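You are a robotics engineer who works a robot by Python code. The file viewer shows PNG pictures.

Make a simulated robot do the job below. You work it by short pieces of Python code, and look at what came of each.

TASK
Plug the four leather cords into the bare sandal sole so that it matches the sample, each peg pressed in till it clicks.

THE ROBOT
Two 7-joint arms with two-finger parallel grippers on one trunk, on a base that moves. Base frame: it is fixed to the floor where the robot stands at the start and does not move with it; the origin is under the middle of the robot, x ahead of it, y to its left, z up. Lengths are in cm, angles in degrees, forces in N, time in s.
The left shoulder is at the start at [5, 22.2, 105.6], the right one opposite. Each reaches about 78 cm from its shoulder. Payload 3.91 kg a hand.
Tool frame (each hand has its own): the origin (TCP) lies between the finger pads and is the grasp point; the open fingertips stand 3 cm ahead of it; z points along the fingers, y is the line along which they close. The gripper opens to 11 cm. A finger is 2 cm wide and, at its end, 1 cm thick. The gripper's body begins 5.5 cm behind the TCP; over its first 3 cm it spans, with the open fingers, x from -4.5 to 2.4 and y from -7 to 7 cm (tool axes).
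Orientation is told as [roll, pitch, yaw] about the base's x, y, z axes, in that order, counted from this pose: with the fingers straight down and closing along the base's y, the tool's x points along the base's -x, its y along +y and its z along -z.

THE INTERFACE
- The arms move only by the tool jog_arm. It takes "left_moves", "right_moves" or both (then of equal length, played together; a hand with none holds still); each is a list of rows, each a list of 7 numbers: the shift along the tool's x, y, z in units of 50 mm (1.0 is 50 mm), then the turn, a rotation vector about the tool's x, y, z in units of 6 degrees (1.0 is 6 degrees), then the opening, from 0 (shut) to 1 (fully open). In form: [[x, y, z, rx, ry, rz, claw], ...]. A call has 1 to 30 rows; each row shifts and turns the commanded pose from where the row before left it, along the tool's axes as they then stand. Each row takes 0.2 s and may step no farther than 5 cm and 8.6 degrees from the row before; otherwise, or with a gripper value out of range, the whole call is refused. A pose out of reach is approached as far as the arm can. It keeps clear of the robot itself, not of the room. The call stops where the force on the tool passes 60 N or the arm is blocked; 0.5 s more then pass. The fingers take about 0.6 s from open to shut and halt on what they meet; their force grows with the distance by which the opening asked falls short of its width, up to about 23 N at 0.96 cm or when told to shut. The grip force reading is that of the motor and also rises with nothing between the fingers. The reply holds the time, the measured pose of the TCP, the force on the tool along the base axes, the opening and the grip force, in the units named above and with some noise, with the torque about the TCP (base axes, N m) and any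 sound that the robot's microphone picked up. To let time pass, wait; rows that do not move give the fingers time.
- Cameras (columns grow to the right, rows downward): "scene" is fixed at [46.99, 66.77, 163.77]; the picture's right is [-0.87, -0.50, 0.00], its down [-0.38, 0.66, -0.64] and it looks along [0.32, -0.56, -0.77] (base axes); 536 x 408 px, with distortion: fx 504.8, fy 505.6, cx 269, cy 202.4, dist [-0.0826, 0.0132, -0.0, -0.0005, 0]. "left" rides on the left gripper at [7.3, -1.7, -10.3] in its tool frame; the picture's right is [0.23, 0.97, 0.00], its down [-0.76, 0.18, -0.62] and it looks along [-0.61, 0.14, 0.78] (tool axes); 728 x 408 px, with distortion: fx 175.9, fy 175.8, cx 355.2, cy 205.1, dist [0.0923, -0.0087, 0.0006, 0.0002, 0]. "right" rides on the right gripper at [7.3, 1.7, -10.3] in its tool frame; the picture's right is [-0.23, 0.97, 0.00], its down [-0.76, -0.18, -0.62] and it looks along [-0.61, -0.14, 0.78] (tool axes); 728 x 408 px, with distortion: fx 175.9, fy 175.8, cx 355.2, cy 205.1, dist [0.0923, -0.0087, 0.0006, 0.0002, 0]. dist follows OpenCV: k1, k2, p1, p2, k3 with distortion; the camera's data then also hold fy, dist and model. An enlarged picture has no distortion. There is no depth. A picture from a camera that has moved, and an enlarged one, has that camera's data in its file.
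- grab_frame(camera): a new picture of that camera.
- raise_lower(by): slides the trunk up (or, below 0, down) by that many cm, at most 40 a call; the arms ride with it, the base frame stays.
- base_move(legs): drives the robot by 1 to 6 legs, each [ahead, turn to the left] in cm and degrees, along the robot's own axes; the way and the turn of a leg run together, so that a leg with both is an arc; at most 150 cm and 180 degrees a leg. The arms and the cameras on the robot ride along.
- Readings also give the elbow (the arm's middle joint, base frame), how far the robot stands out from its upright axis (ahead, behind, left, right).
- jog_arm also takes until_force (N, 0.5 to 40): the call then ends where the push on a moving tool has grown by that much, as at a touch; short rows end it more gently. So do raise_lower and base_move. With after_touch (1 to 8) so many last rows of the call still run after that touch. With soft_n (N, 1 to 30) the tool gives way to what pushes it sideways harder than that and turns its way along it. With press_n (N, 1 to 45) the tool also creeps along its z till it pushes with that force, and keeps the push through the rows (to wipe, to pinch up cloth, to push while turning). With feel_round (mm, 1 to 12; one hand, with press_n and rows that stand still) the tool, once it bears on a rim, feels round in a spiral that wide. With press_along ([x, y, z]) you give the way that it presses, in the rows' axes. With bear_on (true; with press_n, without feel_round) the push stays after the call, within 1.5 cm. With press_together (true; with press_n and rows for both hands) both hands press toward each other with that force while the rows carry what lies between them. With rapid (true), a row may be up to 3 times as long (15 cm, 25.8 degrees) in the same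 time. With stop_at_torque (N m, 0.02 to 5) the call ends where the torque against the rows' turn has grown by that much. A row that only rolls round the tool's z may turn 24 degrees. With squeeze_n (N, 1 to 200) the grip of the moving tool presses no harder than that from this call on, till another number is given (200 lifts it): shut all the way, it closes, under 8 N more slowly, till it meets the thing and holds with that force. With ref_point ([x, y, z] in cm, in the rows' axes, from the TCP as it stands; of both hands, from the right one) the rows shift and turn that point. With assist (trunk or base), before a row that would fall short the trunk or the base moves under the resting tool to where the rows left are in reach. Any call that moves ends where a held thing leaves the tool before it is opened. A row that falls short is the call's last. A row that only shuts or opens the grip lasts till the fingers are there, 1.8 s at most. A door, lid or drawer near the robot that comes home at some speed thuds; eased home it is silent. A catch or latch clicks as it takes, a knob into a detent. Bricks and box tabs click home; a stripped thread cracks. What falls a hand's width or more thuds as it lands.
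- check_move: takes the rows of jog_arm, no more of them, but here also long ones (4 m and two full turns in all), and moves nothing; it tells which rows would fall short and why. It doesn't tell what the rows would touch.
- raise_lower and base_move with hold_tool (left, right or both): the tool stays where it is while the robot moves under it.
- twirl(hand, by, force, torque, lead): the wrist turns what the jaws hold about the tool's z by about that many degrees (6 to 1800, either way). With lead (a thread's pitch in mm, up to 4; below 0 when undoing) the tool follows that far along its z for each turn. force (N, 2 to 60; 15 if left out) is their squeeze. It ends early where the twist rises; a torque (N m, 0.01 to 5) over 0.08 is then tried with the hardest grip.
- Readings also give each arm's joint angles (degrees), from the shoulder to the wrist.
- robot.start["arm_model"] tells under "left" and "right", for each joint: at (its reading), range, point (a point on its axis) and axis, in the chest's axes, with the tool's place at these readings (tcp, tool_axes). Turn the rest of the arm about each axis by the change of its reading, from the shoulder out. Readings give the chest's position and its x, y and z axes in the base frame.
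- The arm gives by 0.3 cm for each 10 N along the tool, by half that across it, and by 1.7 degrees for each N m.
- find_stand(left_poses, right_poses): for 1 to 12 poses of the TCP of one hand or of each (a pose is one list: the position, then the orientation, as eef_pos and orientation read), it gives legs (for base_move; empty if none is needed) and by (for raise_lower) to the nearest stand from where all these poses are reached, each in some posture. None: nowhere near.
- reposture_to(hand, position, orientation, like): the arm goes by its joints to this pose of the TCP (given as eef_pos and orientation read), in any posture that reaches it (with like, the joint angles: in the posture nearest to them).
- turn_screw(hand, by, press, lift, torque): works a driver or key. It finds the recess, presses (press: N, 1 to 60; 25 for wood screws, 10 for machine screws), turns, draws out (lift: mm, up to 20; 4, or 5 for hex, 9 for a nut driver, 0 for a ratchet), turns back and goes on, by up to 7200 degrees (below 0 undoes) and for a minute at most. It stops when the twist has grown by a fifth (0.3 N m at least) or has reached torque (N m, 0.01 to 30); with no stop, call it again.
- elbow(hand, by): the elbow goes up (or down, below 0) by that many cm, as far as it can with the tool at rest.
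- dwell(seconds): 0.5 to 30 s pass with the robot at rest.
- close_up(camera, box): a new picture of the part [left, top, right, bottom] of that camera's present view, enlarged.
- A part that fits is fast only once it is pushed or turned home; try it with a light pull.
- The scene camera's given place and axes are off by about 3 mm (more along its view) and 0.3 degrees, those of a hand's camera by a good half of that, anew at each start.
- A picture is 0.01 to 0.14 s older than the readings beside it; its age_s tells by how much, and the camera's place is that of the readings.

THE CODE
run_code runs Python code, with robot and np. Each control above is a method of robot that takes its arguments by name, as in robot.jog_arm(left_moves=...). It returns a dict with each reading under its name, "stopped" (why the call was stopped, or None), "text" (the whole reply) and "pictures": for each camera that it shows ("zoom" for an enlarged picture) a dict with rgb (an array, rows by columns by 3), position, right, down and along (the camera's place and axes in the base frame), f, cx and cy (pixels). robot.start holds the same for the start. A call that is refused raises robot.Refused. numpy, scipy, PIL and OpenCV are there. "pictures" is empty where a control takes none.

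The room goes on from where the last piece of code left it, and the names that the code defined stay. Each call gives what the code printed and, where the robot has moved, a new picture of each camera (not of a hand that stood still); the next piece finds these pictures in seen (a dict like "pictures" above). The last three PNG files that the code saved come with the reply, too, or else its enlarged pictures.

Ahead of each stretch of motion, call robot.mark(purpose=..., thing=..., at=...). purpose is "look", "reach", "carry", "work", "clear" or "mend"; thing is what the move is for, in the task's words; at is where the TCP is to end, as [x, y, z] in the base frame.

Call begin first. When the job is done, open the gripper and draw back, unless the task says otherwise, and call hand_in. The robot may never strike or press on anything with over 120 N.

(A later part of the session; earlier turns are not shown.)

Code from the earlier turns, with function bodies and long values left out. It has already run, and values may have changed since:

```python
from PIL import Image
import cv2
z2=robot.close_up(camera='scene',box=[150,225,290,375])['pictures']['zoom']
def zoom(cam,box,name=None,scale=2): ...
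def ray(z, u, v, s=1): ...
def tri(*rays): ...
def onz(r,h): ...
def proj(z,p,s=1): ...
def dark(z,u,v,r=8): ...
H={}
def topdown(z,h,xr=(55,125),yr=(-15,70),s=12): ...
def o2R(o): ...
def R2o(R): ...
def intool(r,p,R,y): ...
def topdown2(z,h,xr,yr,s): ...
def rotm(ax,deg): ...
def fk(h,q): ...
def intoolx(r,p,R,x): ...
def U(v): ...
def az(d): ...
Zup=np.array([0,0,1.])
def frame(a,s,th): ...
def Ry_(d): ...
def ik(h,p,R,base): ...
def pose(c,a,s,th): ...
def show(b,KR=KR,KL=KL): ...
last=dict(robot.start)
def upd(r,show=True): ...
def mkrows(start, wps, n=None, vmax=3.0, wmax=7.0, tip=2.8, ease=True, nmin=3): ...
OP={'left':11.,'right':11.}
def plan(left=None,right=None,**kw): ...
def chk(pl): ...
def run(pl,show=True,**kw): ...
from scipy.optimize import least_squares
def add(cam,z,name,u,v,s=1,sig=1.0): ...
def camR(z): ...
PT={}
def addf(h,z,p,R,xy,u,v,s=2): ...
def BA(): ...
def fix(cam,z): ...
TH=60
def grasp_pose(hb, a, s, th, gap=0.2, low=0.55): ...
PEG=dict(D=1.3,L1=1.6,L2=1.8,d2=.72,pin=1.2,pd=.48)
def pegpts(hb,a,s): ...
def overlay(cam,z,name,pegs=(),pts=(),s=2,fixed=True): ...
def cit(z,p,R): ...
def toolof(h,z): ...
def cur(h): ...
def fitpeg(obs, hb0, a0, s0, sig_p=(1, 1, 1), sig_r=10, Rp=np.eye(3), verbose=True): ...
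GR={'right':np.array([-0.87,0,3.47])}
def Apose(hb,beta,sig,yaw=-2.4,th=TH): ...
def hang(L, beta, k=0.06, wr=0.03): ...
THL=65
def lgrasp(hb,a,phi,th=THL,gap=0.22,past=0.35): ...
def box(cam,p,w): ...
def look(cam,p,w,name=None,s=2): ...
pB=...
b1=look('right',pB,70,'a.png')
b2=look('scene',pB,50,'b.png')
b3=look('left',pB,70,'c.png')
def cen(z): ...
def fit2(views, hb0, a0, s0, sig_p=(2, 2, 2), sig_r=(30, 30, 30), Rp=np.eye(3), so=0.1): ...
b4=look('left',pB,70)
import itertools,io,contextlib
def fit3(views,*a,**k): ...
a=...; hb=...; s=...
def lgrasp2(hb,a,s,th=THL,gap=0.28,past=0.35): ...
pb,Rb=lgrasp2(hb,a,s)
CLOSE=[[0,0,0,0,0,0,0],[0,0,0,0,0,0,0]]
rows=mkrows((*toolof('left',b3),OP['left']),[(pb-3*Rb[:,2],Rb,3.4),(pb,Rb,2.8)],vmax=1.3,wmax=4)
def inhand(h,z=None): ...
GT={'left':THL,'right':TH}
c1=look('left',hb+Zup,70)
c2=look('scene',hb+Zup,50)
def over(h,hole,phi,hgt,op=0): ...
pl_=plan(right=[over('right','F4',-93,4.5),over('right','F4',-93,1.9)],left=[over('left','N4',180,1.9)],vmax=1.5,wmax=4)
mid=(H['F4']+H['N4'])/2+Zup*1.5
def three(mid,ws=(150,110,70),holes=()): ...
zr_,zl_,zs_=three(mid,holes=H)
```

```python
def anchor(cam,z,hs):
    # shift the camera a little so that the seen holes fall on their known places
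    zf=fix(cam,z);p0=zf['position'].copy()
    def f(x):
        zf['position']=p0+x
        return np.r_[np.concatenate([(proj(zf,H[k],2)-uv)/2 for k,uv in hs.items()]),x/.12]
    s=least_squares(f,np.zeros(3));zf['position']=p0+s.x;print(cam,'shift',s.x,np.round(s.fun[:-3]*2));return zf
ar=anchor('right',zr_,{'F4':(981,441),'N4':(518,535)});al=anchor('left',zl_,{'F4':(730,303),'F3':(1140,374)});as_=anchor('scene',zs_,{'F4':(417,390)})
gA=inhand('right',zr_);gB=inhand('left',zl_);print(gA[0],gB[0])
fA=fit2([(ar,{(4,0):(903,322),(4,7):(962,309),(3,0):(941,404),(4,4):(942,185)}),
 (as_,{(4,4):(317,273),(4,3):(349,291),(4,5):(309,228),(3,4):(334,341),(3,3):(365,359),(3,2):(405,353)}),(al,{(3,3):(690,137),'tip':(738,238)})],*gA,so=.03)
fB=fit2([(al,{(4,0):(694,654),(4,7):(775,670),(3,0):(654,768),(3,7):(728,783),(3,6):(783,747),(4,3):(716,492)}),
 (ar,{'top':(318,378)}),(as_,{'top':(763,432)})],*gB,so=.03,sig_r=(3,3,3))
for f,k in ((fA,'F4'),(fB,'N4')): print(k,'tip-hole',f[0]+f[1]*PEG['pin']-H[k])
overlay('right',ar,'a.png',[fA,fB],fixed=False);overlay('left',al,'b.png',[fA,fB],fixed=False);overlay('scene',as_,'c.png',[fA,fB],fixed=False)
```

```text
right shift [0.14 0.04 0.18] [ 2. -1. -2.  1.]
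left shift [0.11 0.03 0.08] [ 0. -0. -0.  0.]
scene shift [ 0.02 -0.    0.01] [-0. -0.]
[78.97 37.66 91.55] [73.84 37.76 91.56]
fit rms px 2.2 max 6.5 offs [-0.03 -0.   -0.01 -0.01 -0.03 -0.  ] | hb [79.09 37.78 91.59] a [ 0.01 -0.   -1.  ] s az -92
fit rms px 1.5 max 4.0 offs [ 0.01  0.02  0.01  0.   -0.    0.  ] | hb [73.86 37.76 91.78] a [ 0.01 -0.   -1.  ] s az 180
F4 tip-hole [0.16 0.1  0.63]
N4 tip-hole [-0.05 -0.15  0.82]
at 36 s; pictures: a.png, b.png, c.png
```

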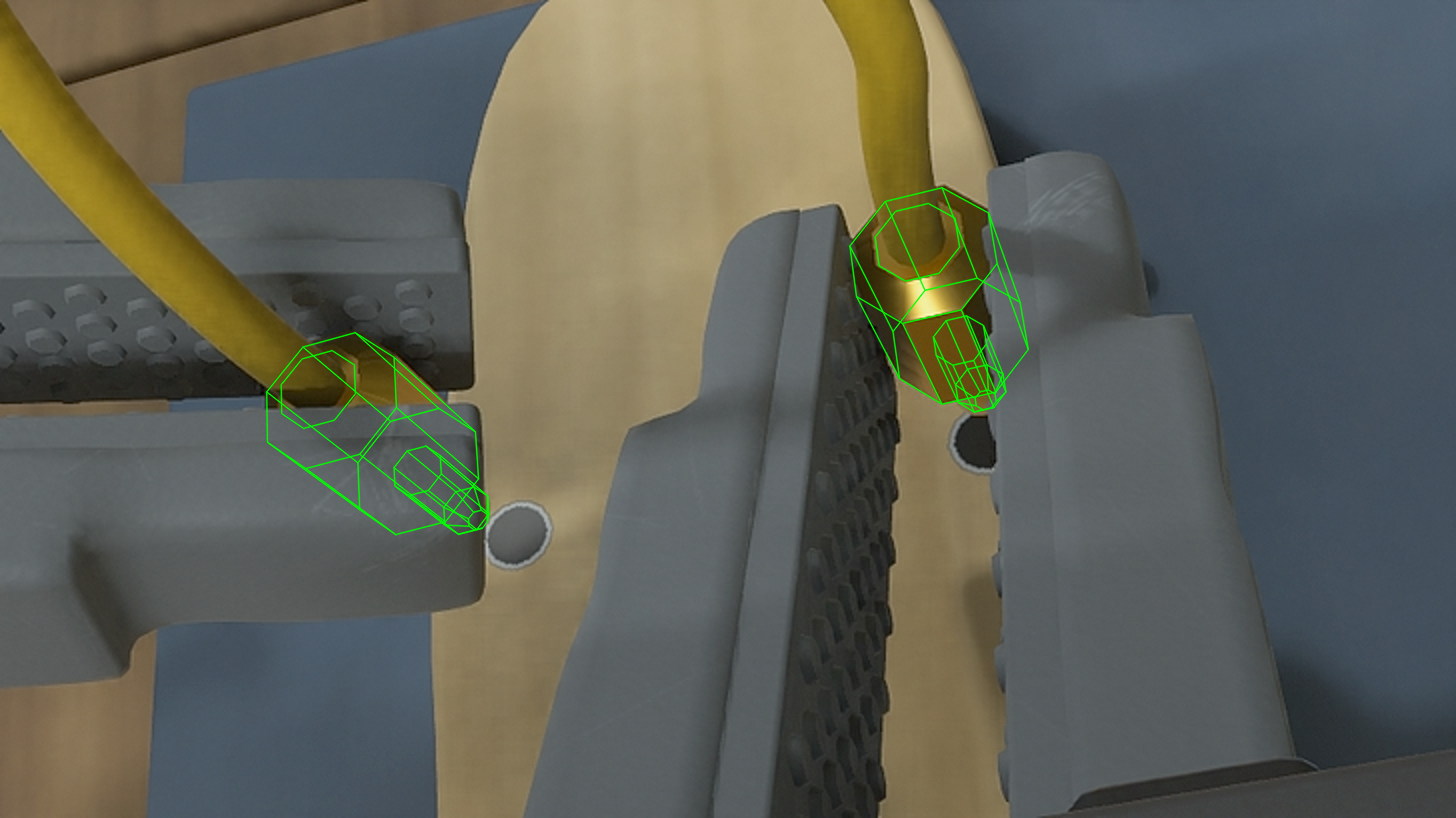

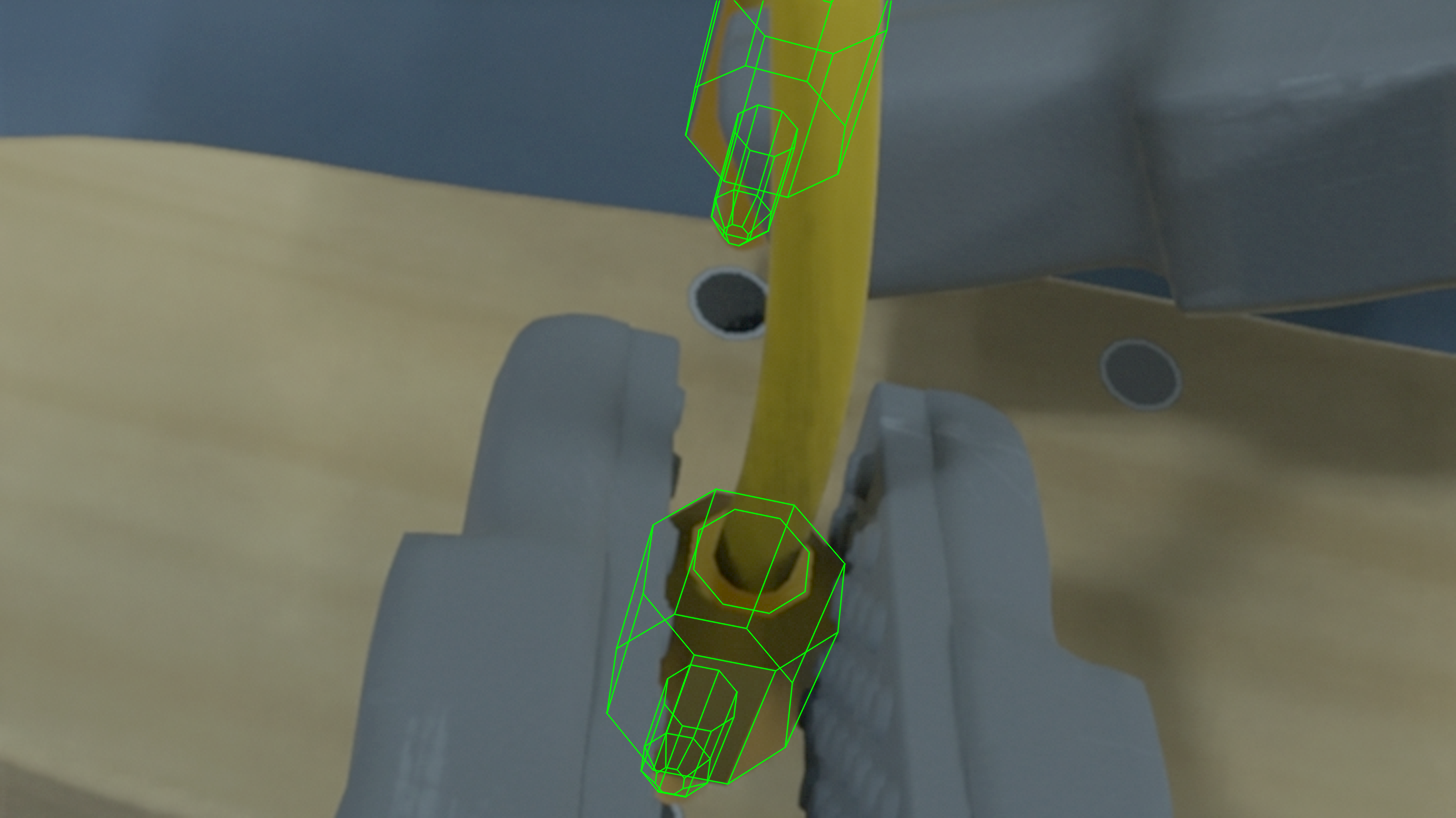

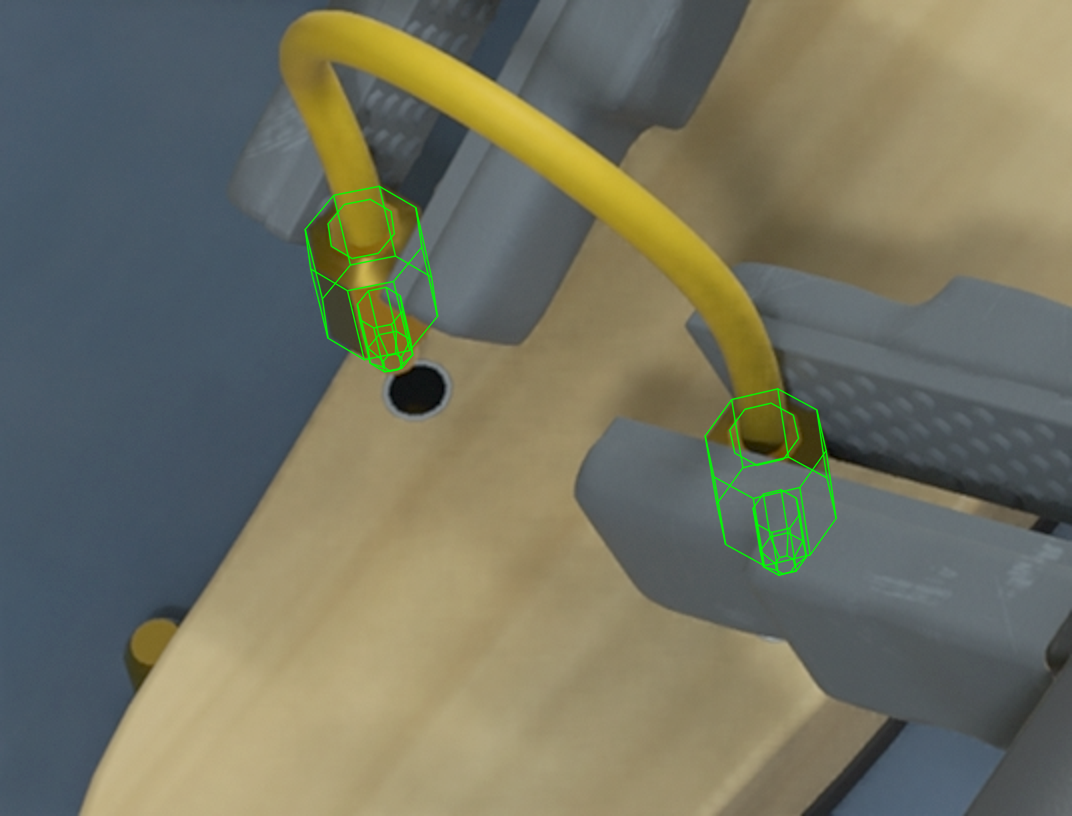

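```python
def wrows(h,steps,op=0):
    R=cur(h)[1];return [[*map(float,R.T@np.array(d,float)/5),0,0,0,op/11] for d in steps]
eA=fA[0]+fA[1]*PEG['pin']-H['F4'];eB=fB[0]+fB[1]*PEG['pin']-H['N4']
p0r=cur('right')[0];p0l=cur('left')[0]
robot.mark(purpose='work',thing='peg of the yellow cord',at=(p0r-eA-Zup*1.22).tolist())
r=run({'right_moves':wrows('right',[[-.14,-.09,-.25],[0,0,-.2]]+[[0,0,-.15]]*10)},until_force=6)
print(cur('right')[0]-p0r)
z_=look('scene',H['F4']+Zup*.7,45,'c.png');z2_=look('left',H['F4']+Zup*.7,65,'b.png',1)
```

```text
stopped: stopped in row 12 (right hand): the force on the tool changed by as much as was asked; the commanded pose now lies on the row's line, as far along as the tool got t 39.3
  > right joints allow a turn about the tool's z of: [310.0, -120.0]
  > stopped in row 12 (right hand): the force on the tool changed by as much as was asked; the commanded pose now lies on the row's line, as far along as the tool got
  left [71.98, 37.75, 94.07] [0.0, 65.0, 179.8] F [-0.6, -0.1, -0.1] w 1.1 g 22.5 q [  52   10  -81  100   -4  -63 -113] el [ 37  60 100]
  right [78.89, 35.19, 92.53] [0.1, 60.6, -93.2] F [0.0, -0.7, 0.3] w 1.11 g 23.1 q [ 73  58 -98  95 -42  18 -67] el [ 66  -6 112]
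[ 0.19 -0.09 -1.35]
at 39 s; pictures: scene, right, c.png, b.png
```

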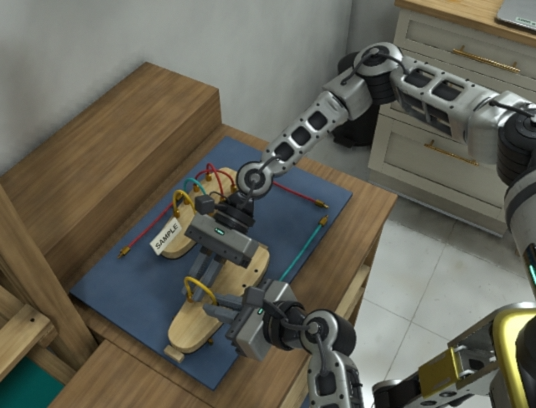

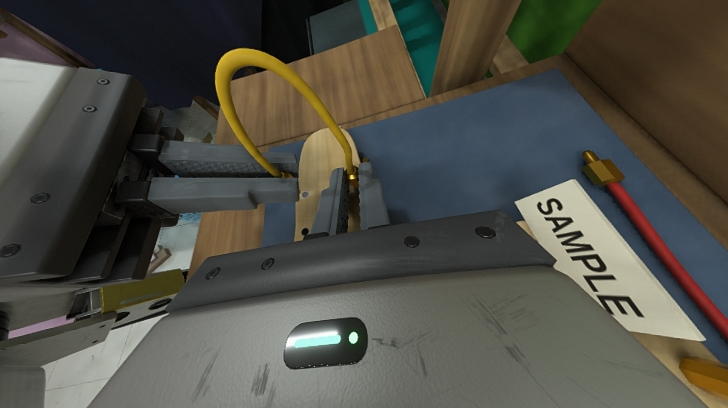

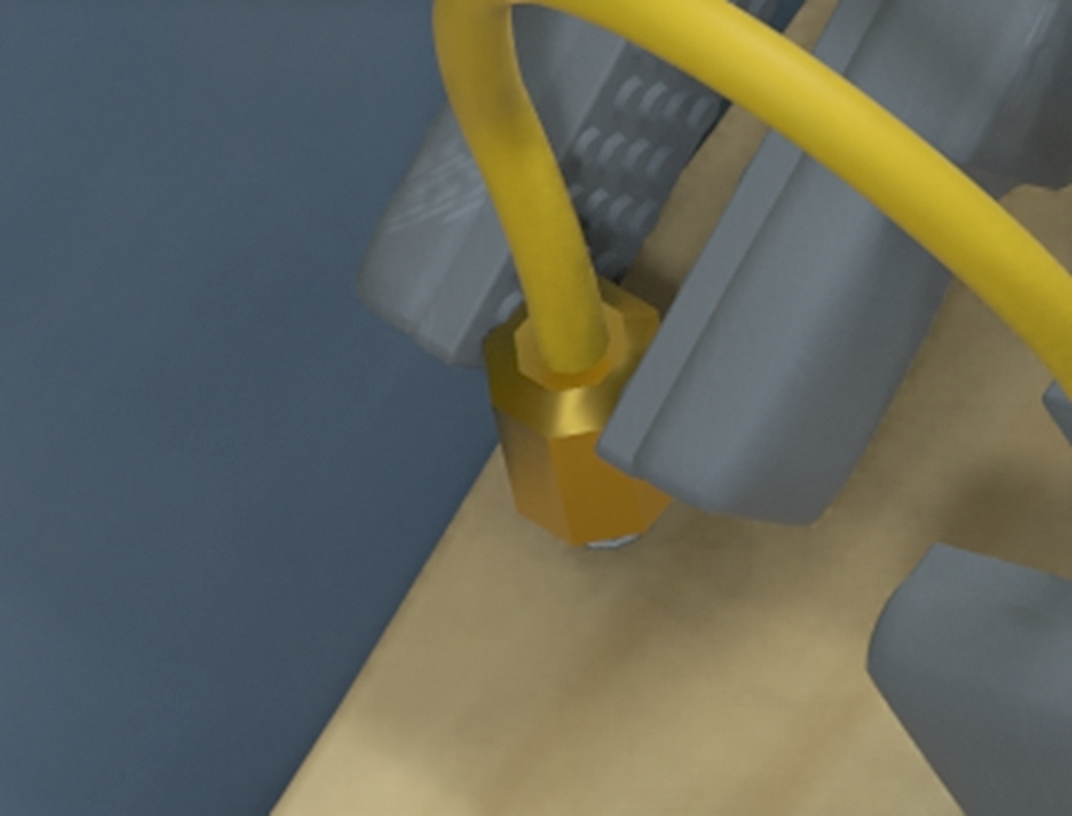

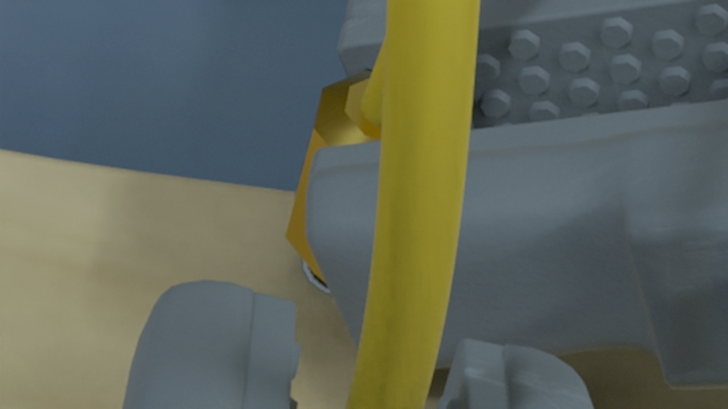

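```python
r=run({'right_moves':wrows('right',[[0,0,-.12]]*8)},until_force=22)
print(r['text']);print(cur('right')[0]-p0r)
z_=look('scene',H['F4']+Zup*.7,45);overlay('scene',z_,'c.png',[(H['F4'],-Zup,az(-93))])
z2_=look('right',H['F4']+Zup*.7,70);overlay('right',z2_,'b.png',[inhand('right',z2_)])
```

```text
stopped: None t 41.1
  > right joints allow a turn about the tool's z of: [320.0, -120.0]
  left [72.13, 37.7, 94.1] [-0.1, 65.1, 179.8] F [0.4, -0.3, -0.6] w 1.1 g 22.9 q [  52   10  -81  100   -5  -63 -113] el [ 37  60 100]
  right [78.78, 35.17, 92.36] [0.3, 60.9, -93.0] F [0.2, -1.2, 12.0] w 1.11 g 22.3 q [ 72  58 -97  94 -42  18 -68] el [ 66  -5 113]
t: 41.1
left_eef_pos: [72.13, 37.7, 94.1]
left_orientation: [-0.1, 65.1, 179.8]
left_ft_force: [0.4, -0.3, -0.6]
left_moment: [0.0, 0.01, 0.01]
left_gripper_width: 1.1
left_grasp_force: 22.9
left_joint angles: [51.6, 10.4, -81.4, 100.3, -4.6, -62.7, -112.6]
left_elbow: [36.95, 60.43, 99.99]
right_eef_pos: [78.78, 35.17, 92.36]
right_orientation: [0.3, 60.9, -93.0]
right_ft_force: [0.2, -1.2, 12.0]
right_moment: [0.26, -0.01, -0.01]
right_gripper_width: 1.11
right_grasp_force: 22.3
right_joint angles: [71.9, 57.7, -96.9, 94.5, -41.5, 18.1, -68.4]
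right_elbow: [66.29, -5.11, 112.72]
right joints allow a turn about the tool's z of: [320.0, -120.0]
trunk travel left (down, up): [-42.3, 5.9]
robot x, y, heading: [25.04, 24.53, 28.9]
stands out: [55.2, 29.3, 30.7, 52.7]
chest position: [24.93, 24.5, 117.96]
chest axes: [[0.875, 0.4841, 0.0012], [-0.4841, 0.875, -0.0002], [-0.0011, -0.0004, 1.0]]
[ 0.   -0.08 -1.5 ]
at 41 s; pictures: scene, c.png, b.png
```

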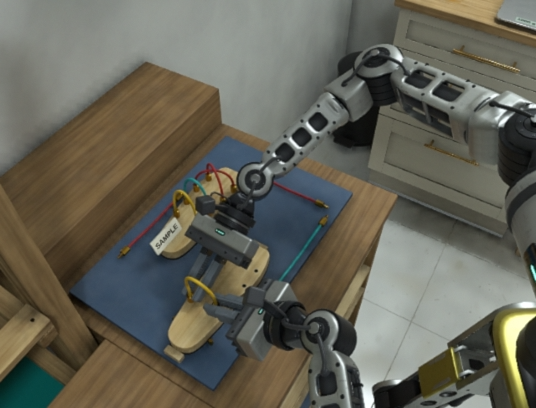

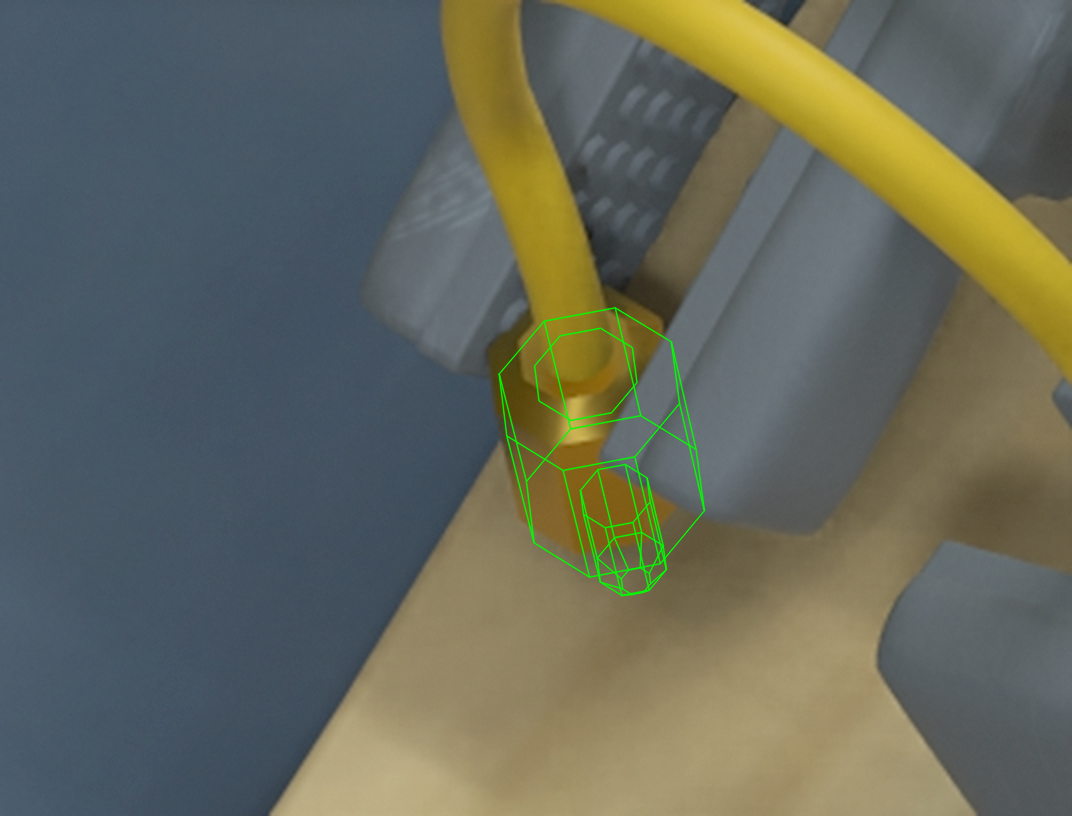

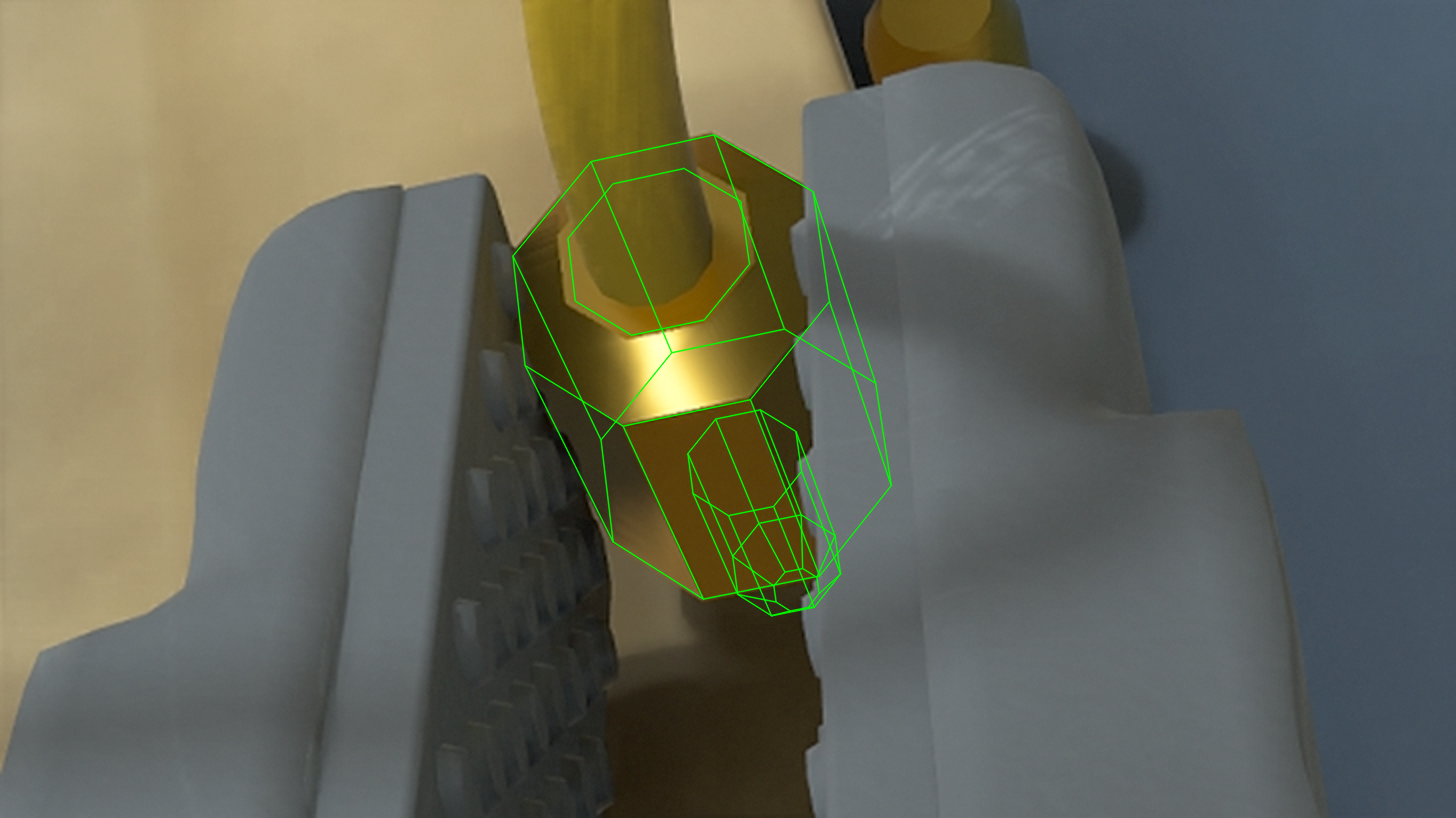

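```python
def press(h,n,k=6):
    R=cur(h)[1]
    return run({h+'_moves':[[0,0,0,0,0,0,0]]*k},press_n=n,press_along=(R.T@-Zup).tolist())
r=press('right',20)
print(cur('right')[0]-p0r)
z_=look('scene',H['F4']+Zup*.7,45);overlay('scene',z_,'c.png',[(H['F4'],-Zup,az(-93))],s=1)
z2_=look('right',H['F4']+Zup*.7,70);overlay('right',z2_,'b.png',[inhand('right',z2_)],s=1)
```

```text
stopped: None t 42.4
  > right joints allow a turn about the tool's z of: [320.0, -120.0]
  > heard: snap
  left [72.08, 37.67, 94.14] [-0.2, 65.2, 179.8] F [-0.2, -0.2, -0.4] w 1.1 g 22.7 q [  52   10  -81  100   -5  -63 -113] el [ 37  60 100]
  right [78.77, 35.08, 91.95] [0.5, 61.5, -92.9] F [-2.0, -4.2, 20.6] w 1.11 g 23.4 q [ 70  58 -95  94 -41  18 -70] el [ 66  -5 112]
[ 0.03 -0.   -1.89]
at 42 s; pictures: scene, right, c.png, b.png
```

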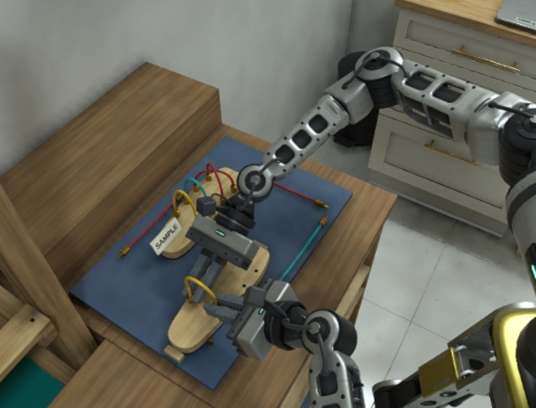

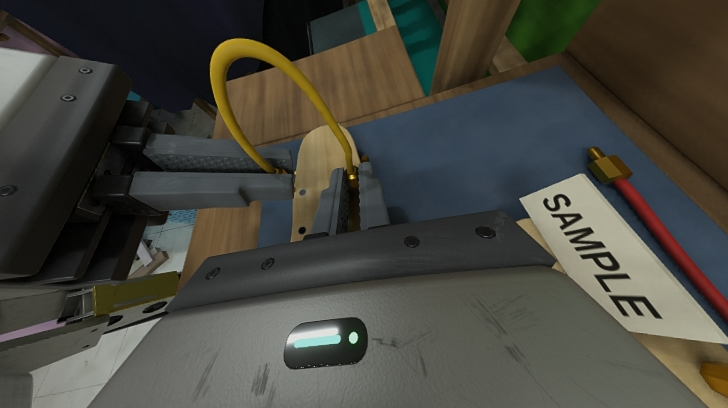

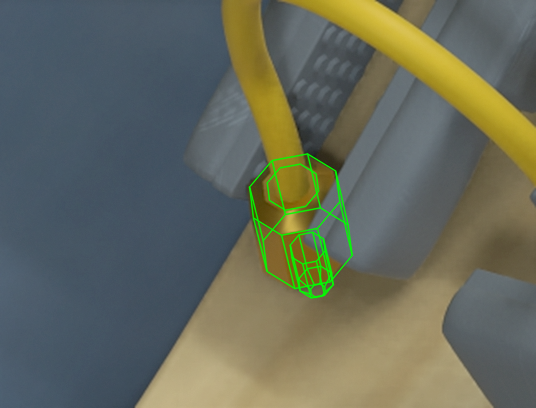

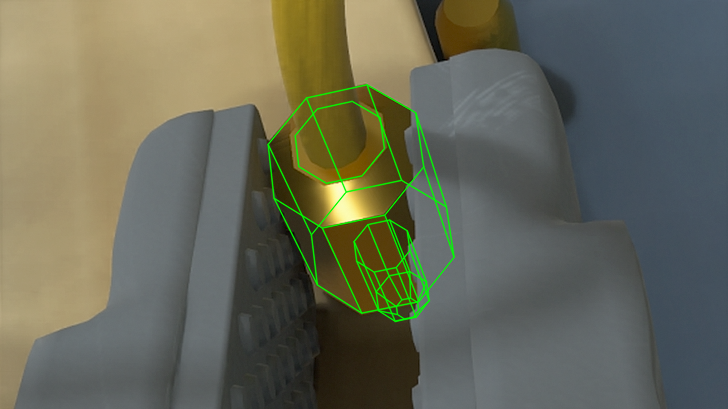

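```python
robot.mark(purpose='work',thing='other peg of the yellow cord',at=(p0l-eB-Zup*1.22).tolist())
def lower(h,e):
    n=int(np.ceil((e[2]+0.95-.25)/.2))
    return run({h+'_moves':wrows(h,[[-e[0],-e[1],-.25]]+[[0,0,-(e[2]+0.95-.25)/n]]*n)},until_force=6)
r=lower('left',eB)
print(cur('left')[0]-p0l)
z2_=look('right',H['N4']+Zup*.7,80,'b.png',1);z_=look('left',H['N4']+Zup*.7,70);overlay('left',z_,'c.png',[inhand('left',z_)],s=1)
```

```text
stopped: None t 44.6
  > left joints allow a turn about the tool's z of: [140.0, -100.0]
  left [72.2, 37.91, 92.64] [-0.1, 65.6, 179.7] F [2.5, 0.4, 3.7] w 1.1 g 23.1 q [  50   11  -82   98   -7  -60 -111] el [ 37  61 100]
  right [78.77, 35.08, 91.95] [0.5, 61.5, -92.8] F [-1.6, -3.9, 20.6] w 1.11 g 23.0 q [ 70  58 -95  94 -41  18 -70] el [ 66  -5 112]
[ 0.08  0.16 -1.36]
at 45 s; pictures: scene, left, b.png, c.png
```

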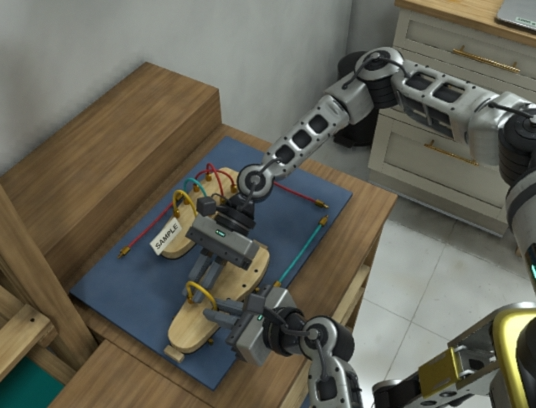

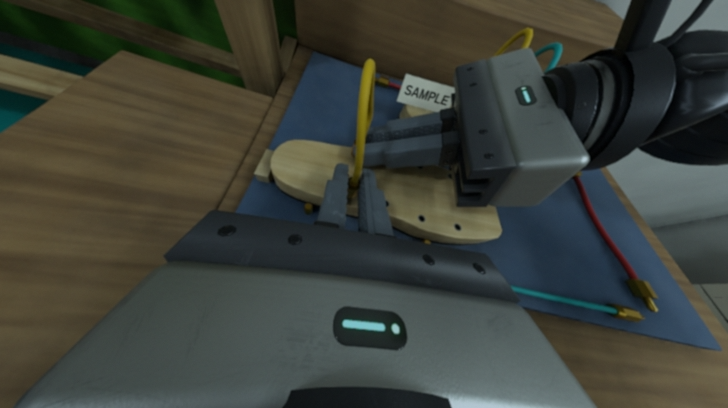

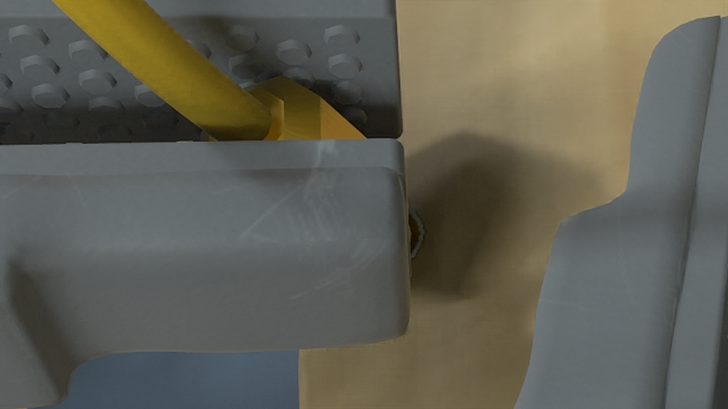

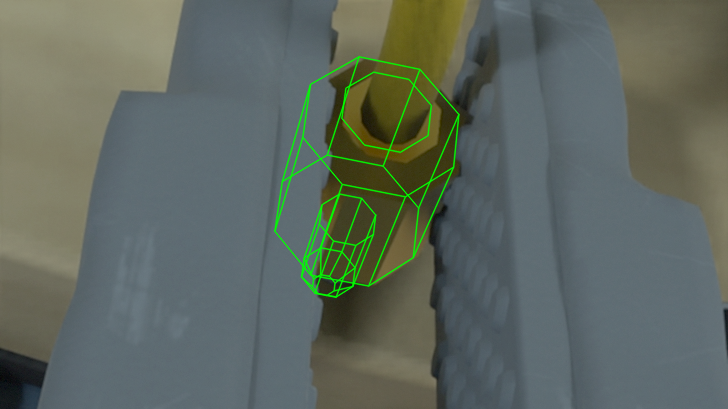

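```python
r=press('left',20,8)
print(cur('left')[0]-p0l)
z2_=look('right',H['N4']+Zup*.7,80);overlay('right',z2_,'b.png',[(H['N4'],-Zup,az(180))],s=1);z_=look('left',H['N4']+Zup*.7,70);overlay('left',z_,'c.png',[inhand('left',z_)],s=1)
```

```text
stopped: None t 46.4
  > left joints allow a turn about the tool's z of: [140.0, -100.0]
  > heard: snap
  left [72.2, 37.94, 91.89] [-0.3, 66.8, 179.6] F [0.5, 3.5, 19.0] w 1.11 g 22.9 q [  49   10  -83   97  -10  -59 -110] el [37 60 99]
  right [78.76, 35.08, 91.95] [0.8, 61.5, -92.6] F [-0.5, -2.7, 19.1] w 1.11 g 23.1 q [ 70  57 -95  94 -41  18 -70] el [ 66  -5 112]
[ 0.02  0.07 -2.02]
at 46 s; pictures: scene, left, b.png, c.png
```

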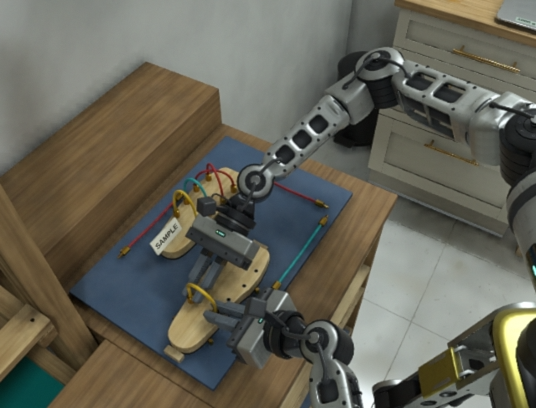

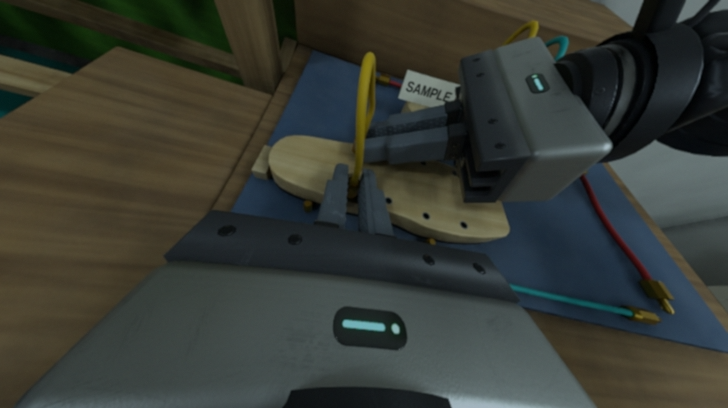

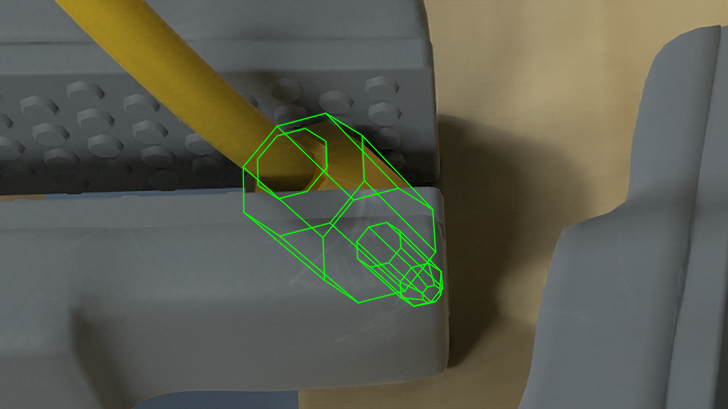

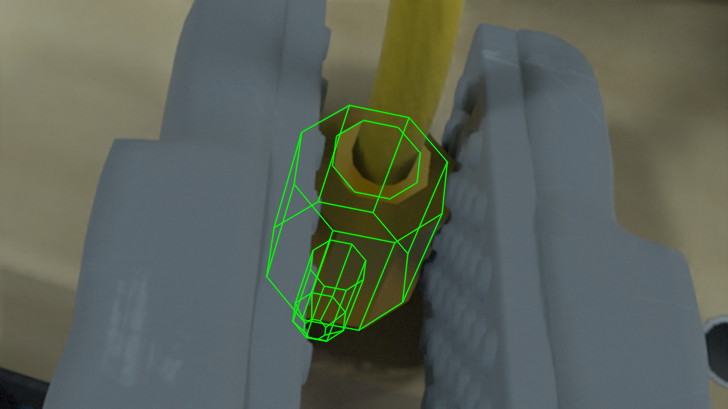

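```python
def both(steps_l,steps_r,op=0,**kw): return run({'left_moves':wrows('left',steps_l,op),'right_moves':wrows('right',steps_r,op)},**kw)
robot.mark(purpose='work',thing='pegs of the yellow cord (light pull)',at=last['right_eef_pos'])
r=both([[0,0,.3]]*3,[[0,0,.3]]*3)
```

```text
stopped: None t 47.2
  > left joints allow a turn about the tool's z of: [140.0, -100.0]
  > right joints allow a turn about the tool's z of: [320.0, -120.0]
  left [72.25, 37.94, 91.91] [-0.2, 65.8, 179.7] F [1.8, 0.2, 6.3] w 1.1 g 23.0 q [  50   10  -82   98   -8  -60 -110] el [37 60 99]
  right [78.77, 35.13, 91.99] [0.2, 60.6, -93.3] F [0.1, -0.2, 5.3] w 1.11 g 23.0 q [ 72  58 -98  94 -42  18 -68] el [ 66  -6 112]
at 47 s; pictures: scene
```

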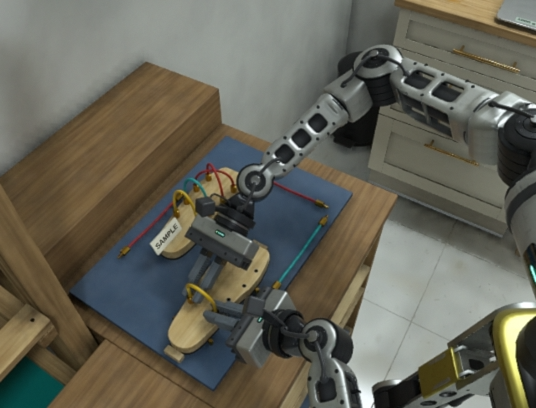

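```python
r=both([[0,0,.32]]*2+[[0,0,0]]*2,[[0,0,.28]]*2+[[0,0,0]]*2)
z_=look('scene',mid,70);overlay('scene',z_,'c.png',[(H['F4'],-Zup,az(-93)),(H['N4'],-Zup,az(180))],s=1)
print(PT['Tt0'],PT['Tt1'])
```

```text
stopped: None t 48.2
  > left joints allow a turn about the tool's z of: [140.0, -100.0]
  > right joints allow a turn about the tool's z of: [310.0, -120.0]
  left [72.23, 38.14, 92.31] [-0.2, 65.0, 179.6] F [-1.1, 0.4, -0.7] w 1.1 g 23.2 q [  50   11  -82   98   -7  -60 -111] el [37 61 99]
  right [78.81, 35.2, 92.29] [-0.4, 60.1, -93.6] F [0.2, 0.1, -1.3] w 1.11 g 23.1 q [ 73  58 -98  95 -43  18 -66] el [ 67  -6 113]
[67.86  8.36 87.63] [68.75 29.14 87.74]
at 48 s; pictures: scene, c.png
```

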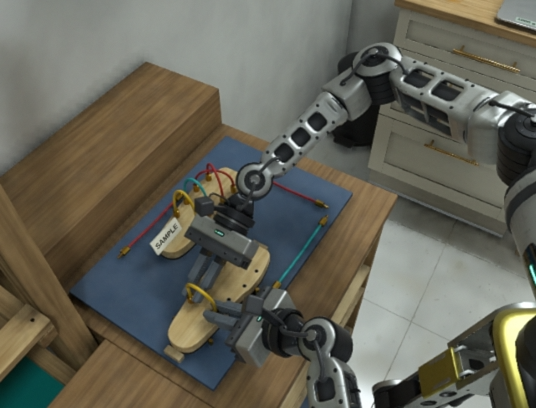

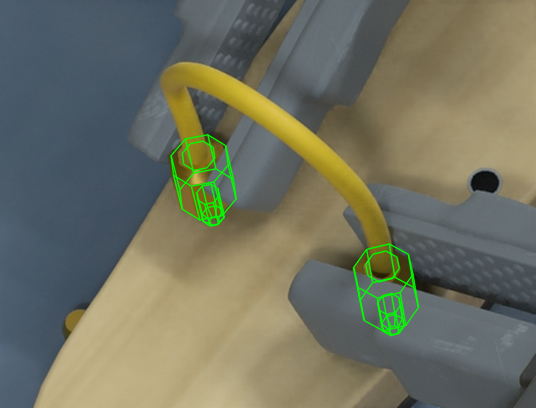

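```python
zf=fix('scene',z_);print(dark(z_,484,181,r=20),proj(zf,H['N3']),proj(zf,H['N3']+Zup*.3))
zl_=look('left',H['N2'],160);overlay('left',zl_,'b.png',pts=[H[k] for k in H]+[H[k]+Zup*.3 for k in H])
```

```text
(np.float64(483.1265625), np.float64(183.7046875)) [485.75 181.06] [484.89 174.32]
at 48 s; pictures: b.png
```

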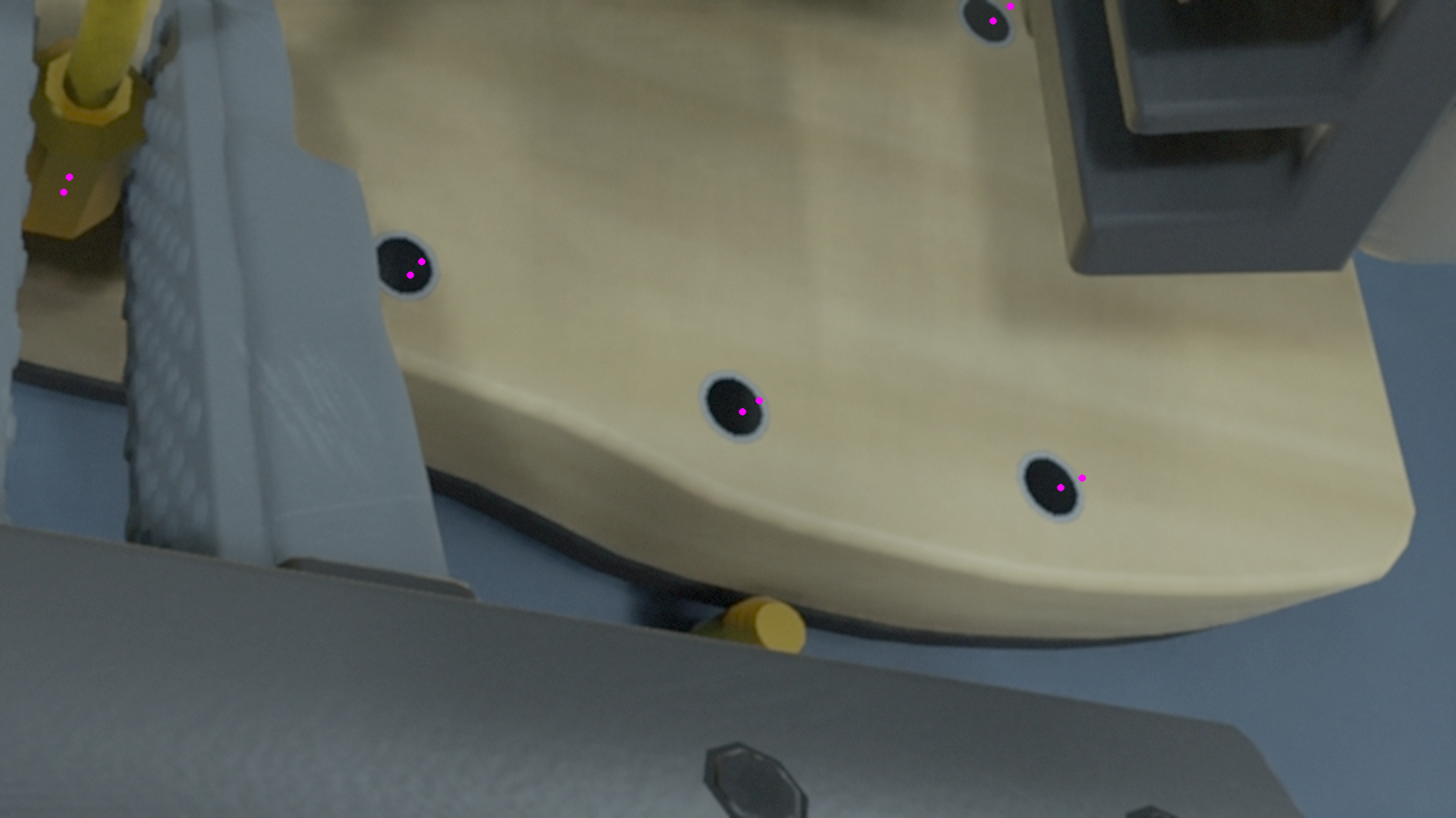

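```python
n2=zoom('scene',[150,225,290,375])
g0=cv2.cvtColor(z2['rgb'],cv2.COLOR_RGB2GRAY);g1_=cv2.cvtColor(n2['rgb'],cv2.COLOR_RGB2GRAY)
im=np.dstack([g0,g1_,g1_])
Image.fromarray(im[20:390,100:420]).resize((960,1110),Image.BICUBIC).save('a.png')
z_=look('scene',mid+[0,-1,-1],60);overlay('scene',z_,'b.png',[(H['F4'],-Zup,az(-93))],pts=[H['N3']])
zr_=look('right',mid,110);overlay('right',zr_,'c.png',pts=[H['N3']])
```

```text
at 48 s; pictures: a.png, b.png, c.png
```

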